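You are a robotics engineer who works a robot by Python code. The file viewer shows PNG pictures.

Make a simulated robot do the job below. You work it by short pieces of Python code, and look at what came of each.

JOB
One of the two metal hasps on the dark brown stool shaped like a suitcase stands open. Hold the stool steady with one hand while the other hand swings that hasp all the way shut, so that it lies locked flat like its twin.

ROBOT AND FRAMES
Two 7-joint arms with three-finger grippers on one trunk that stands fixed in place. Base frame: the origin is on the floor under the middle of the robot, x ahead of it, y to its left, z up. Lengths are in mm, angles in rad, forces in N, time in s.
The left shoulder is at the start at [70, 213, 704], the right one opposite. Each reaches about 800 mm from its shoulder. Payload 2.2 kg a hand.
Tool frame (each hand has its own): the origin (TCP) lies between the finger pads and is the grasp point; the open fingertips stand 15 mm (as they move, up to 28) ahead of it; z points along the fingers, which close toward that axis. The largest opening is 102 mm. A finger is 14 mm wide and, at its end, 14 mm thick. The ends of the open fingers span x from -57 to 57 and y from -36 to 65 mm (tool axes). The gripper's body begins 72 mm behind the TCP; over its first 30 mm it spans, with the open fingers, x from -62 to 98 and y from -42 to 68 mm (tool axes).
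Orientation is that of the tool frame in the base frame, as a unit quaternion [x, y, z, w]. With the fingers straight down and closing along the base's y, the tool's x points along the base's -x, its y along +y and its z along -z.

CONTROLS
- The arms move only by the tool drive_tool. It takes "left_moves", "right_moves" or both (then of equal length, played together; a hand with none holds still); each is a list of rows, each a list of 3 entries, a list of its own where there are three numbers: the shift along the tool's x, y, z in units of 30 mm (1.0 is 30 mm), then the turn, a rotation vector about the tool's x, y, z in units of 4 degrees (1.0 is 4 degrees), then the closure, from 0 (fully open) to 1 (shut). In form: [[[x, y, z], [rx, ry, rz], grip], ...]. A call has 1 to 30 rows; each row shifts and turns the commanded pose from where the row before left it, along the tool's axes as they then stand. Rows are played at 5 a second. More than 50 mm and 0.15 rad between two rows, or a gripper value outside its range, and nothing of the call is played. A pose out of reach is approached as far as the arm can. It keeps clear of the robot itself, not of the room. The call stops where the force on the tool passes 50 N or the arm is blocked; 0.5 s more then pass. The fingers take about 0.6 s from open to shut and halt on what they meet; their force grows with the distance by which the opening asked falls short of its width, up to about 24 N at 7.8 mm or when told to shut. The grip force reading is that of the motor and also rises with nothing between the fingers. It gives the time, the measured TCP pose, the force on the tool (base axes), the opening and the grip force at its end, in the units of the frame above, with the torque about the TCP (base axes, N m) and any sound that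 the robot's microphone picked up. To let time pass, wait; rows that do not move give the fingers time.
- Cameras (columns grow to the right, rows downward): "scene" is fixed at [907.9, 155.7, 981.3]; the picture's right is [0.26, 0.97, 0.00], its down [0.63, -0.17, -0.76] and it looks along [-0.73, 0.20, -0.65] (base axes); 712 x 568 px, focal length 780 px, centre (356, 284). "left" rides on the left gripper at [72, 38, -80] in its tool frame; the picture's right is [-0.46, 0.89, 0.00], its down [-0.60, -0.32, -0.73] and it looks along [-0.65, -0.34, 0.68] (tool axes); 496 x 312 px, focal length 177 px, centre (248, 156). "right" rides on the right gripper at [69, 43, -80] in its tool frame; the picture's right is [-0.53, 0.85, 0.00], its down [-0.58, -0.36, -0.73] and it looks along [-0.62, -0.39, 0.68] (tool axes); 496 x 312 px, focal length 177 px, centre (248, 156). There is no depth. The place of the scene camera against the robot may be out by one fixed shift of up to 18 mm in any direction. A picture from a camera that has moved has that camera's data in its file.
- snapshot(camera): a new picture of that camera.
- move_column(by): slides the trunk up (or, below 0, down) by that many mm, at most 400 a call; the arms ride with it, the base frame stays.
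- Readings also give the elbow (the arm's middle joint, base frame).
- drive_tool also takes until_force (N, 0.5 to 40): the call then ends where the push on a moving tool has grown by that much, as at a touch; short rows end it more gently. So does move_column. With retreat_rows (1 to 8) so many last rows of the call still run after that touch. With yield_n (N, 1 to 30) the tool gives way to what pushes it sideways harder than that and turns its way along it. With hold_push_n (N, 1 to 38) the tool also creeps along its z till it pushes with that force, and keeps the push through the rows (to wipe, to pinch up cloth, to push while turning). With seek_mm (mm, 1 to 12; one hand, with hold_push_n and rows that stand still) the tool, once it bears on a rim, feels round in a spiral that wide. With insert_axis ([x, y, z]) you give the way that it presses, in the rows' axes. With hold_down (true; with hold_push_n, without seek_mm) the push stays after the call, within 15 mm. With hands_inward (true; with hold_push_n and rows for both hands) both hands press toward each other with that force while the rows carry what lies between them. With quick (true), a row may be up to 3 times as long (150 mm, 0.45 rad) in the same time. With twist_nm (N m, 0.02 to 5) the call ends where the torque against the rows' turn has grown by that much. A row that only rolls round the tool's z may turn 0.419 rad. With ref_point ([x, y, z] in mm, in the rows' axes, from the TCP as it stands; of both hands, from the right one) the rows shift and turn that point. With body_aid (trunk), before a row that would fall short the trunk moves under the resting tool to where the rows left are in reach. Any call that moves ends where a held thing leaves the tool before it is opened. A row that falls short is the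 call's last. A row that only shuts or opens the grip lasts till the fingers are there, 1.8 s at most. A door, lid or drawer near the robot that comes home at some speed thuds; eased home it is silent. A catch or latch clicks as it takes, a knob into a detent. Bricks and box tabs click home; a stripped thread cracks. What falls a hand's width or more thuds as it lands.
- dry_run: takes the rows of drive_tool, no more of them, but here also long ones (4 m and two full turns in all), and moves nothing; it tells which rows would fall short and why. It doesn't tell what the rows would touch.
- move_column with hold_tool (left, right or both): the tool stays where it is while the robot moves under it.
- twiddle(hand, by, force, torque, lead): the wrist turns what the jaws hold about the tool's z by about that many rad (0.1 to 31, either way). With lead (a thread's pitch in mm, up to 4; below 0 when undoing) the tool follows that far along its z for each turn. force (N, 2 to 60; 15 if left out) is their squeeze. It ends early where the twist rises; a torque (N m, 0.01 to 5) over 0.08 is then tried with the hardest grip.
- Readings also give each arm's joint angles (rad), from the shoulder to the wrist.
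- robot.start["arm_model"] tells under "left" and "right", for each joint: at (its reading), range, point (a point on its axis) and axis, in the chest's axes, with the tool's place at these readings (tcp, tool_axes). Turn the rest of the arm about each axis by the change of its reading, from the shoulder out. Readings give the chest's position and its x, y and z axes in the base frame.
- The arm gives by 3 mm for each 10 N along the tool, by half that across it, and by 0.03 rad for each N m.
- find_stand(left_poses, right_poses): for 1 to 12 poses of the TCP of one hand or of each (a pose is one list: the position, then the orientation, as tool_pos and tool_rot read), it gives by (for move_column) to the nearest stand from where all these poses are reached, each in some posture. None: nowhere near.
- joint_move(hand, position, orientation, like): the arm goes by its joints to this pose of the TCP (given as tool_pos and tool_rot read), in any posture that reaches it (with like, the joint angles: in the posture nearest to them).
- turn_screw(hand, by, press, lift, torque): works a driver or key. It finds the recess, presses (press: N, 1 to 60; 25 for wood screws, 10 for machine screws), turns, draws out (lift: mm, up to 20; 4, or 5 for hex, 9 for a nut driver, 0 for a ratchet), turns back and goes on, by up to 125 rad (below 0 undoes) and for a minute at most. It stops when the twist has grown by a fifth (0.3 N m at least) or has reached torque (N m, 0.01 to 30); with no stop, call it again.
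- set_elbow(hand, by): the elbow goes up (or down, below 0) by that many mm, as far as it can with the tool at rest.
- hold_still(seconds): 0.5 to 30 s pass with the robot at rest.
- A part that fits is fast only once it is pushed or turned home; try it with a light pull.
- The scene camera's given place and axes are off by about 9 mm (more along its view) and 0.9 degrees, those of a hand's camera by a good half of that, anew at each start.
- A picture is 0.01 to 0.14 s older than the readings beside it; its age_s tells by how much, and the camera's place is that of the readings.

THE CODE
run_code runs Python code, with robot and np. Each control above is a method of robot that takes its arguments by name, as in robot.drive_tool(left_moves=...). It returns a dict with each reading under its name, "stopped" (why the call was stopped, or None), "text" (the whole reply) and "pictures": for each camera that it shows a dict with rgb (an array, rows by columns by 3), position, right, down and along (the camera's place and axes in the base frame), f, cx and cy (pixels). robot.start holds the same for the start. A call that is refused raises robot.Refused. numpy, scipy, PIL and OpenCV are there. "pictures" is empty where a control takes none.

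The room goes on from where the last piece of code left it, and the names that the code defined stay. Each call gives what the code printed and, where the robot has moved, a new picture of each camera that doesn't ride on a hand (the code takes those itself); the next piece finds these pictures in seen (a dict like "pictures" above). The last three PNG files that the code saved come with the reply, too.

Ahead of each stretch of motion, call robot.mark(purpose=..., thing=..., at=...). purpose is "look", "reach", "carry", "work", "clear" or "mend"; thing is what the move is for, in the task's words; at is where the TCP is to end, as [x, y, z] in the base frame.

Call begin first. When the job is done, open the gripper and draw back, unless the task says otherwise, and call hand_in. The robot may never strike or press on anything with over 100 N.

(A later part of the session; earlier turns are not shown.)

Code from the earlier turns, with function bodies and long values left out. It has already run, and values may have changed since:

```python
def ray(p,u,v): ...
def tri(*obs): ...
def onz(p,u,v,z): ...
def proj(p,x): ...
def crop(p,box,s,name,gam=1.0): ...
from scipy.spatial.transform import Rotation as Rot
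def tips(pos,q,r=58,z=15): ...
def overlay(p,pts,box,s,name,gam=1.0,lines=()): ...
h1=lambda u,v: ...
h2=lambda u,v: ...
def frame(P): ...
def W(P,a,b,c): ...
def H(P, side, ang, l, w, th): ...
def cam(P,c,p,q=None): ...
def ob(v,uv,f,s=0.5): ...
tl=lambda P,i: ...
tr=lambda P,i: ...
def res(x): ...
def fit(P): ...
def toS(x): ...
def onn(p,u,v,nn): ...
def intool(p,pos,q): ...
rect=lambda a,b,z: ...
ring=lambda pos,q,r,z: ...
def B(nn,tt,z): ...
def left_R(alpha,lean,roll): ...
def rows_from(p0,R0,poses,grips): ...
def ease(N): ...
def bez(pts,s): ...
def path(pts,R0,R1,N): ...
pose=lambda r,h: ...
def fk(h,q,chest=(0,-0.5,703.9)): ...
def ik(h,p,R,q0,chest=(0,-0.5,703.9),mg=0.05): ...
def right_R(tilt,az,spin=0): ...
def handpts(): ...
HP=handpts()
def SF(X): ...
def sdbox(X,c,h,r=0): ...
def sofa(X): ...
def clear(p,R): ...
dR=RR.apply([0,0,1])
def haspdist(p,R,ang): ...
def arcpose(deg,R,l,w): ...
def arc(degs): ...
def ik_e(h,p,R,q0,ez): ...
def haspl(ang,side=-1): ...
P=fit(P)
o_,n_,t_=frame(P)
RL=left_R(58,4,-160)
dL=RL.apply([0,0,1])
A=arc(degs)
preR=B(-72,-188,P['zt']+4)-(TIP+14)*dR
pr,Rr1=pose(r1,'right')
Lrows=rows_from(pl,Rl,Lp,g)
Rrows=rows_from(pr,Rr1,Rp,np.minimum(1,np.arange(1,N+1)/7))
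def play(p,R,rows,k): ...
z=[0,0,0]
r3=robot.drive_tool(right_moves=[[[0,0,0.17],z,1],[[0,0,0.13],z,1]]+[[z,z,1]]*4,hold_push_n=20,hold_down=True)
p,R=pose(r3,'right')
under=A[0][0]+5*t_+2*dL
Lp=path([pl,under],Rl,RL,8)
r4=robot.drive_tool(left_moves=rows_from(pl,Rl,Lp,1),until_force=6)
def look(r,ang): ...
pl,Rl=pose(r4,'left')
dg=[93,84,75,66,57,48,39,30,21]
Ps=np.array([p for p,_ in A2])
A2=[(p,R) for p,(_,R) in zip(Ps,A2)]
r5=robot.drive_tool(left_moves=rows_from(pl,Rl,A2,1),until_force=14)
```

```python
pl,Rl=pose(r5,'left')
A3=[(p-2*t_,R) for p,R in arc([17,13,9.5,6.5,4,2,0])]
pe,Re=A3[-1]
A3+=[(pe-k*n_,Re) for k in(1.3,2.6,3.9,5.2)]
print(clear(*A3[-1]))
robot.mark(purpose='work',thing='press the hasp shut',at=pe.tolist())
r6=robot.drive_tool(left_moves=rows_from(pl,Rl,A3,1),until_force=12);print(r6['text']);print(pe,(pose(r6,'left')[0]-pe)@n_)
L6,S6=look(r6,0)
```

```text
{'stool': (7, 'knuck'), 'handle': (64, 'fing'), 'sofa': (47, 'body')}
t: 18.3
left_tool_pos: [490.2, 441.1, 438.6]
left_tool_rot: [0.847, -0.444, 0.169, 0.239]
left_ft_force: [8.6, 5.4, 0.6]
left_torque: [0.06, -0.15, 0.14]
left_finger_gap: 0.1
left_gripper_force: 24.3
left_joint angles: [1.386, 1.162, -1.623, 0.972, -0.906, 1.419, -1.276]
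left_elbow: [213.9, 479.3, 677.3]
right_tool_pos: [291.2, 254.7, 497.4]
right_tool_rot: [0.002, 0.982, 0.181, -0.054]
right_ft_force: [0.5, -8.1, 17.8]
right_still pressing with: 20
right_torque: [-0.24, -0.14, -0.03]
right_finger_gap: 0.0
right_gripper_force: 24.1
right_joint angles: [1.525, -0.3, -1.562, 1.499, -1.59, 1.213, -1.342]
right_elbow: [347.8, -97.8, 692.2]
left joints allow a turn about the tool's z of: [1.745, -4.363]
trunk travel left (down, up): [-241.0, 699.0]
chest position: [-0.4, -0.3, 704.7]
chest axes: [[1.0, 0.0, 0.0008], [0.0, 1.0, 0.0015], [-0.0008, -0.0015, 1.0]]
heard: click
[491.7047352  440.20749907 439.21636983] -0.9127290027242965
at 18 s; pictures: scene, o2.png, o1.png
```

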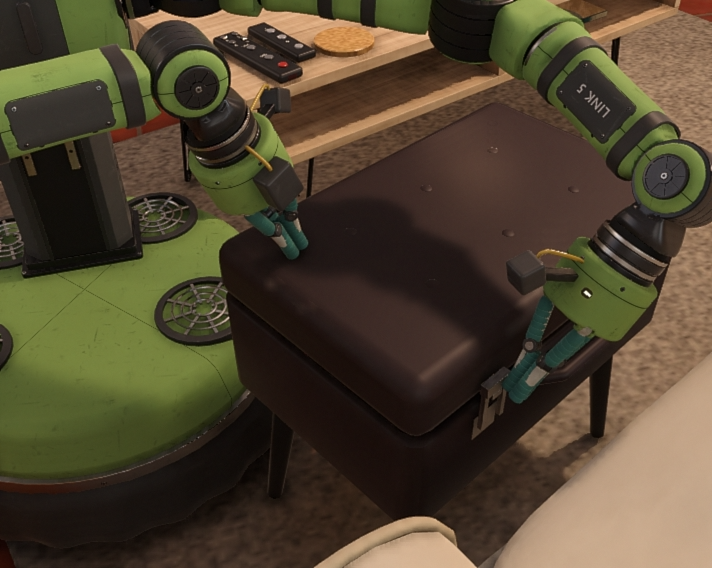

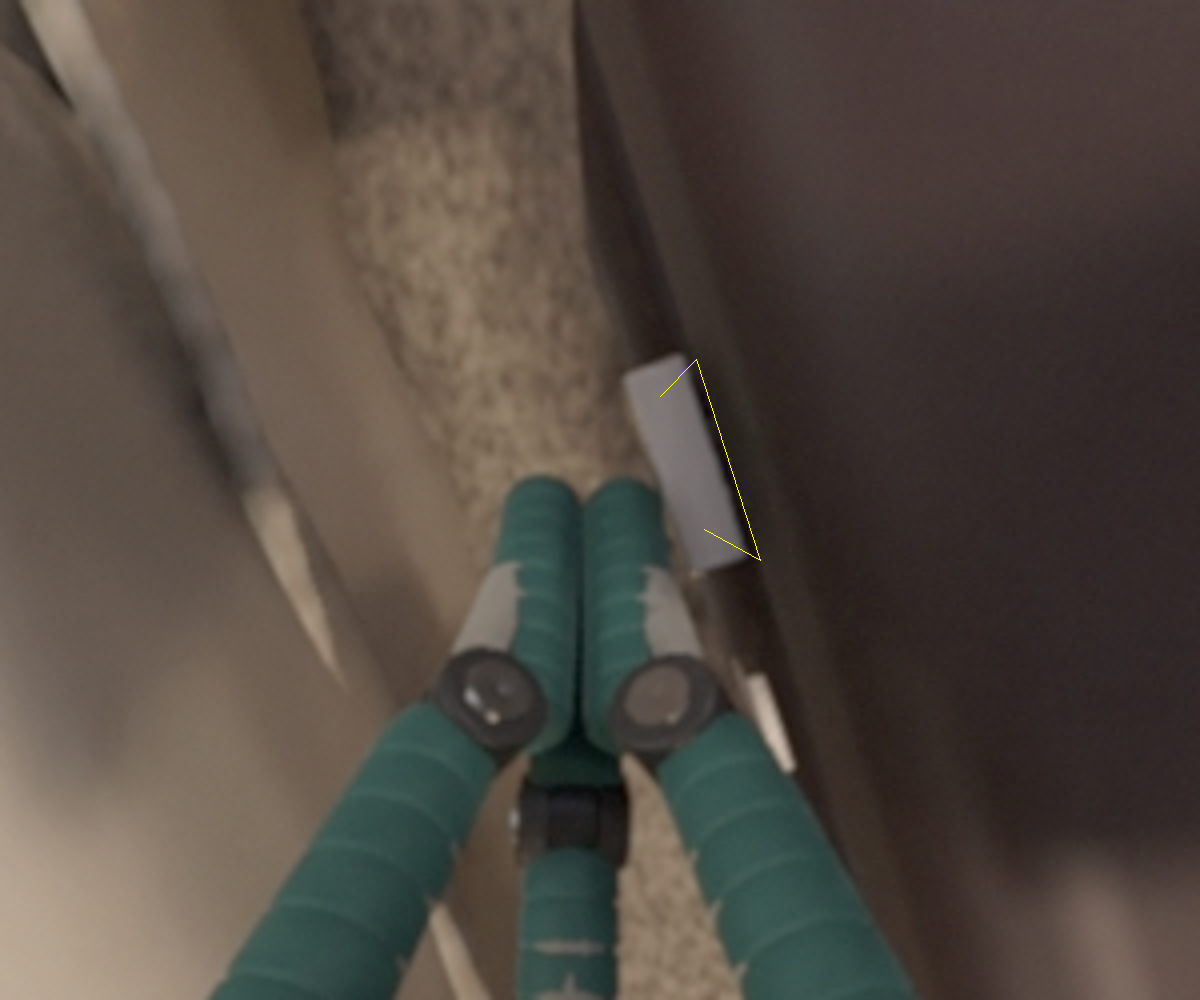

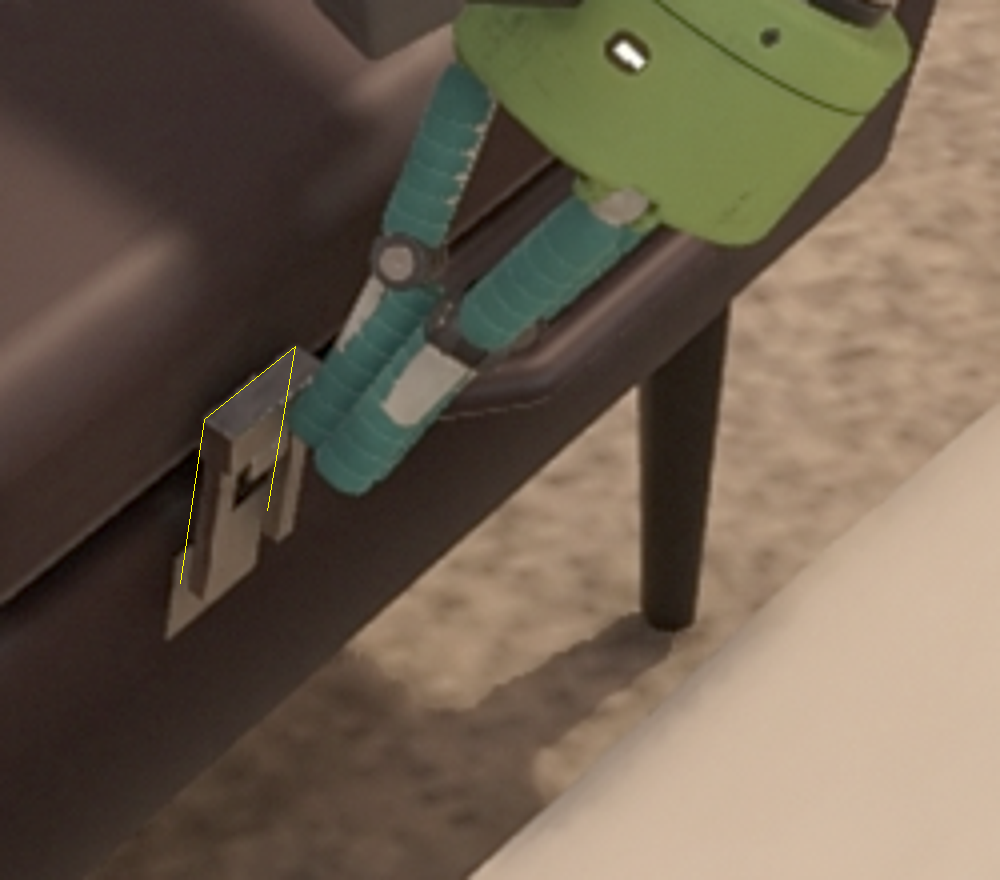

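```python
pl,Rl=pose(r6,'left')
end=B(195,-100,575);N=10
Lp=path([pl,B(215,-115,455),B(200,-105,520),end],Rl,left_R(66,6,-160),N)
print([min(v[0] for v in clear(p,R).values()) for p,R in Lp],[round(p[2]) for p,R in Lp])
rows=rows_from(pl,Rl,Lp,[1,1,1,1,1,.8,.55,.3,0,0])
d=robot.dry_run(left_moves=rows)['text'];print(d)
if d.startswith('every row'):
    robot.mark(purpose='clear',thing='shut hasp',at=end.tolist())
    r7=robot.drive_tool(left_moves=rows);print(r7['text'])
    L7,S7=look(r7,0)
```

```text
[16, 22, 26, 29, 35, 45, 58, 72, 84, 92] [442, 448, 459, 474, 492, 513, 534, 552, 566, 575]
every row is in reach
t: 21.0
left_tool_pos: [483.3, 462.8, 576.6]
left_tool_rot: [0.871, -0.441, 0.134, 0.17]
left_ft_force: [-0.5, 0.2, -0.3]
left_torque: [0.03, 0.01, -0.01]
left_finger_gap: 99.6
left_gripper_force: 0.1
left_joint angles: [1.724, 1.218, -1.56, 1.079, -1.155, 1.695, -1.014]
left_elbow: [200.1, 486.2, 722.1]
right_tool_pos: [291.1, 254.7, 497.4]
right_tool_rot: [0.002, 0.982, 0.181, -0.054]
right_ft_force: [1.5, -7.2, 18.1]
right_still pressing with: 20
right_torque: [-0.23, -0.15, -0.06]
right_finger_gap: 0.0
right_gripper_force: 23.6
right_joint angles: [1.525, -0.3, -1.562, 1.499, -1.59, 1.211, -1.342]
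right_elbow: [347.8, -97.8, 692.2]
left joints allow a turn about the tool's z of: [1.92, -4.014]
trunk travel left (down, up): [-241.0, 699.0]
chest position: [-0.7, -0.4, 704.6]
chest axes: [[1.0, 0.0, 0.0012], [0.0, 1.0, 0.0017], [-0.0012, -0.0017, 1.0]]
at 21 s; pictures: scene, o2.png, o1.png
```

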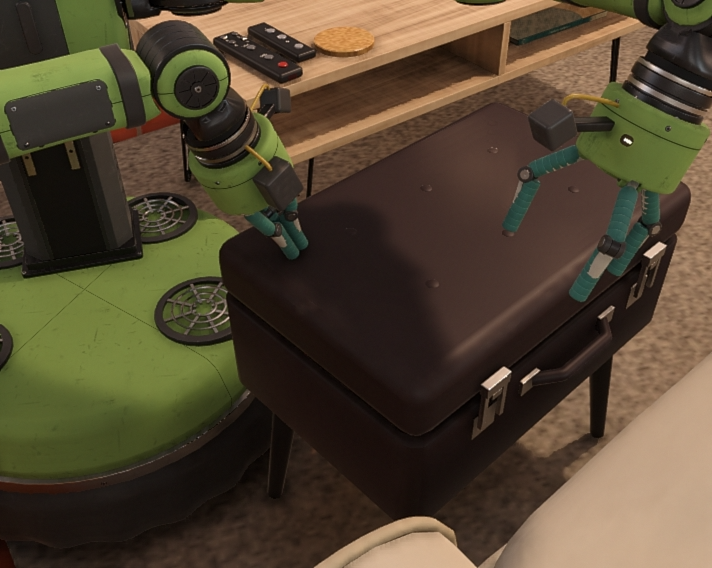

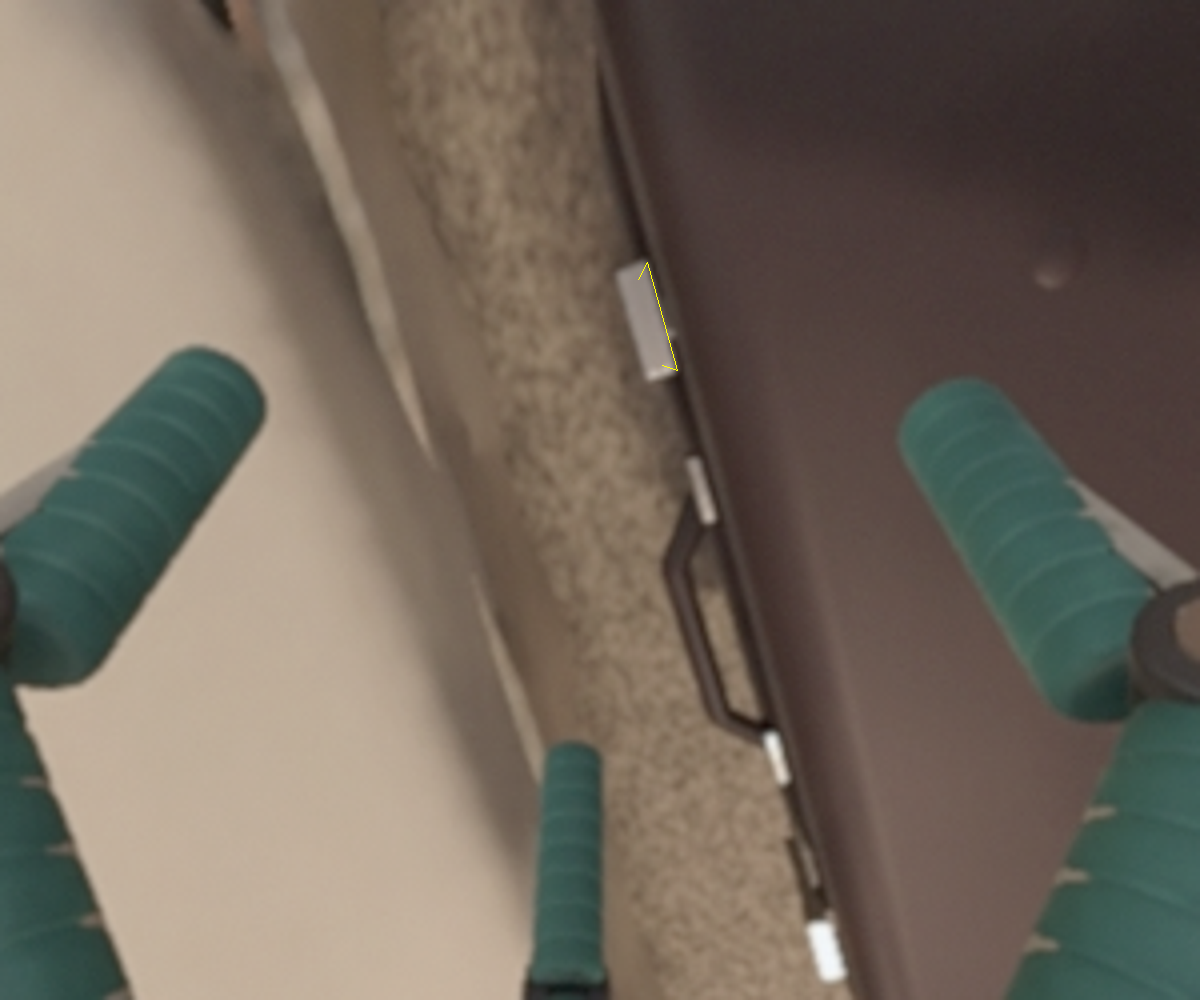

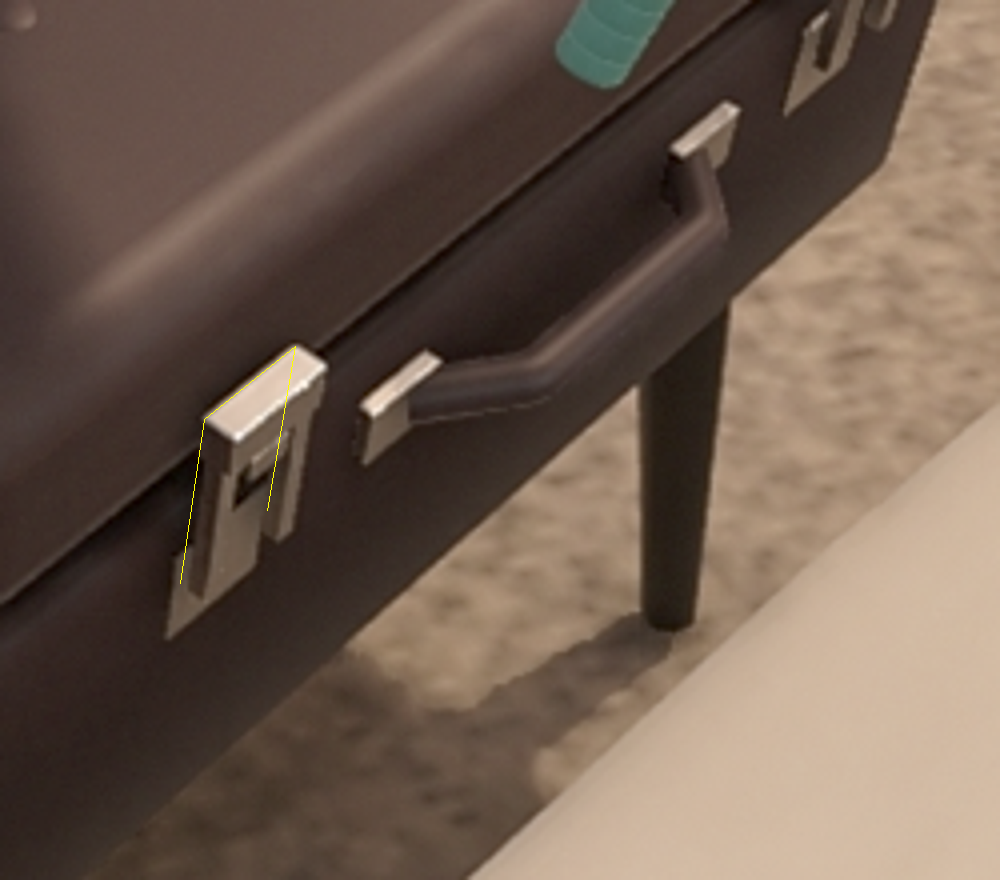

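```python
pr,Rq=pose(r7,'right')
end=B(-45,-290,610);N=9
Rp=path([pr,pr-70*dR,end],Rq,right_R(14,108),N)
rows=rows_from(pr,Rq,Rp,[1,1,1,.85,.6,.35,.1,0,0])
d=robot.dry_run(right_moves=rows)['text'];print(d)
if d.startswith('every row'):
    robot.mark(purpose='clear',thing='stool',at=end.tolist())
    r8=robot.drive_tool(right_moves=rows);print(r8['text'])
    S8=robot.snapshot(camera='scene')['pictures']['scene']
    overlay(cam(P,'S',S8),[W(P,i*P['a'],j*P['b'],1) for i in(-1,1) for j in(-1,0,1)],(330,130,712,470),3,'o1.png',0.7,haspl(0)[:1]+haspl(0,1)[:1])
```

```text
every row is in reach
t: 23.3
left_tool_pos: [484.6, 463.8, 575.5]
left_tool_rot: [0.871, -0.441, 0.134, 0.173]
left_ft_force: [-0.2, -0.8, 0.8]
left_torque: [-0.02, 0.0, 0.0]
left_finger_gap: 99.6
left_gripper_force: 0.0
left_joint angles: [1.724, 1.216, -1.56, 1.077, -1.155, 1.696, -1.014]
left_elbow: [200.1, 486.2, 722.1]
right_tool_pos: [363.1, 189.5, 602.2]
right_tool_rot: [0.001, 0.992, 0.117, -0.042]
right_ft_force: [-1.1, -0.5, -0.2]
right_torque: [0.02, 0.02, 0.01]
right_finger_gap: 99.8
right_gripper_force: 0.1
right_joint angles: [1.726, -0.171, -1.384, 1.395, -1.367, 1.518, -1.545]
right_elbow: [357.9, -135.2, 755.8]
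right joints allow a turn about the tool's z of: [4.887, -1.396]
trunk travel left (down, up): [-241.0, 699.0]
chest position: [-0.2, -0.7, 704.6]
chest axes: [[1.0, 0.0, 0.0], [0.0, 1.0, -0.0001], [0.0, 0.0001, 1.0]]
at 23 s; pictures: scene, o1.png
```

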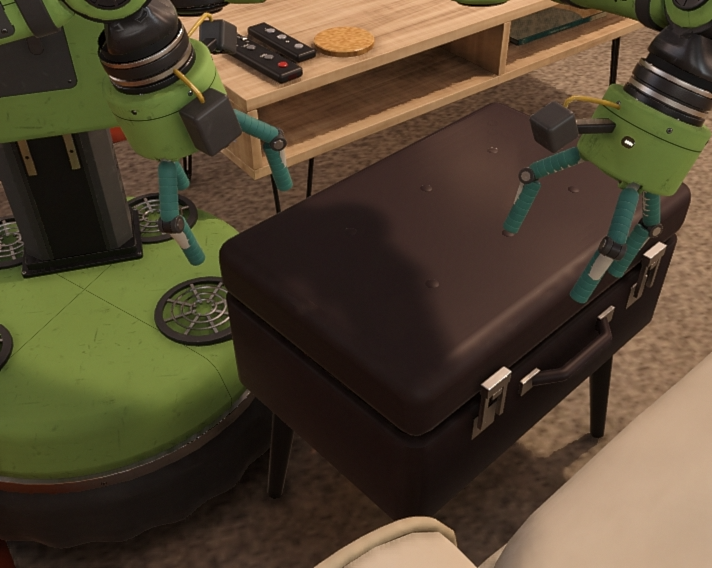

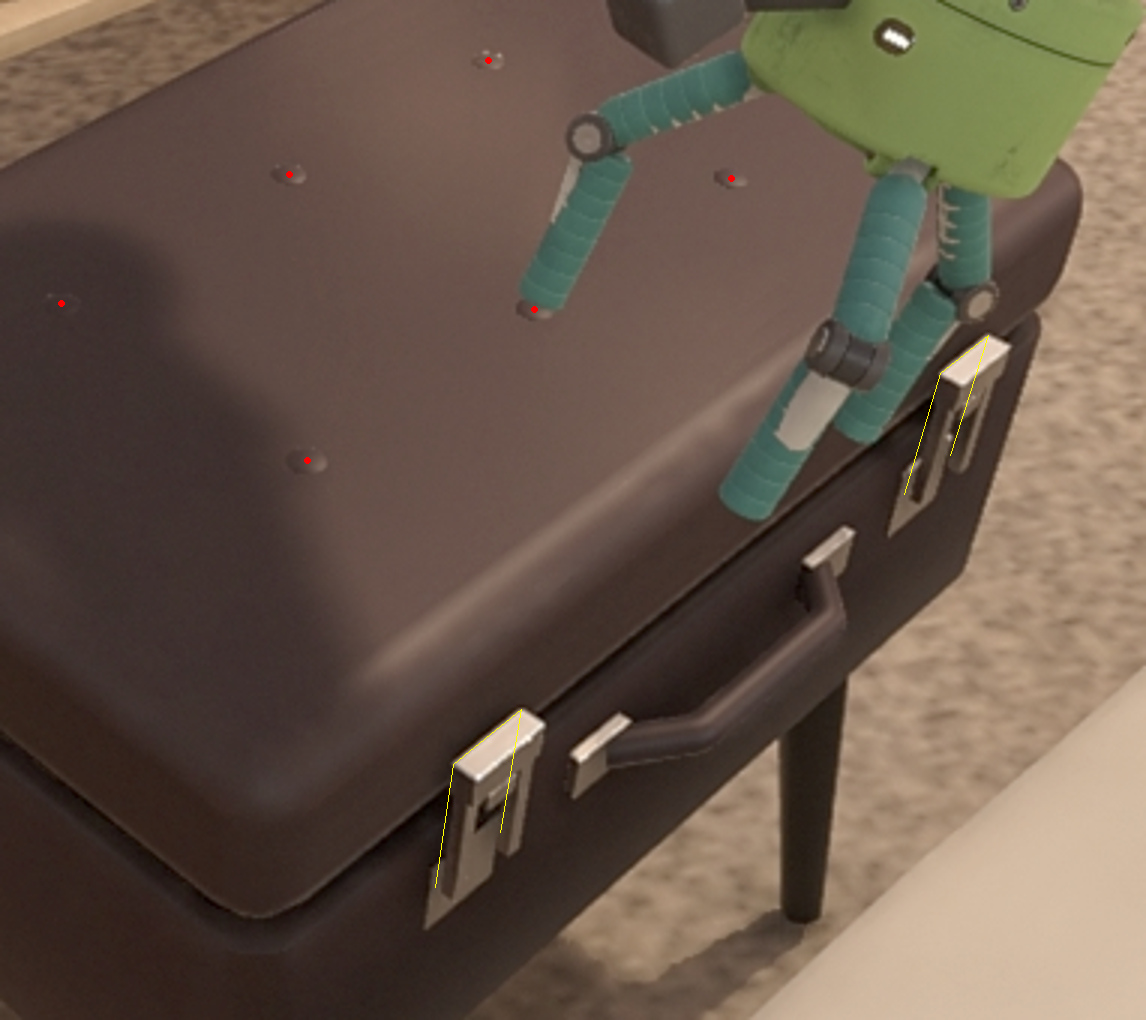

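Request:
hand_in()

```text
Handed in.
```

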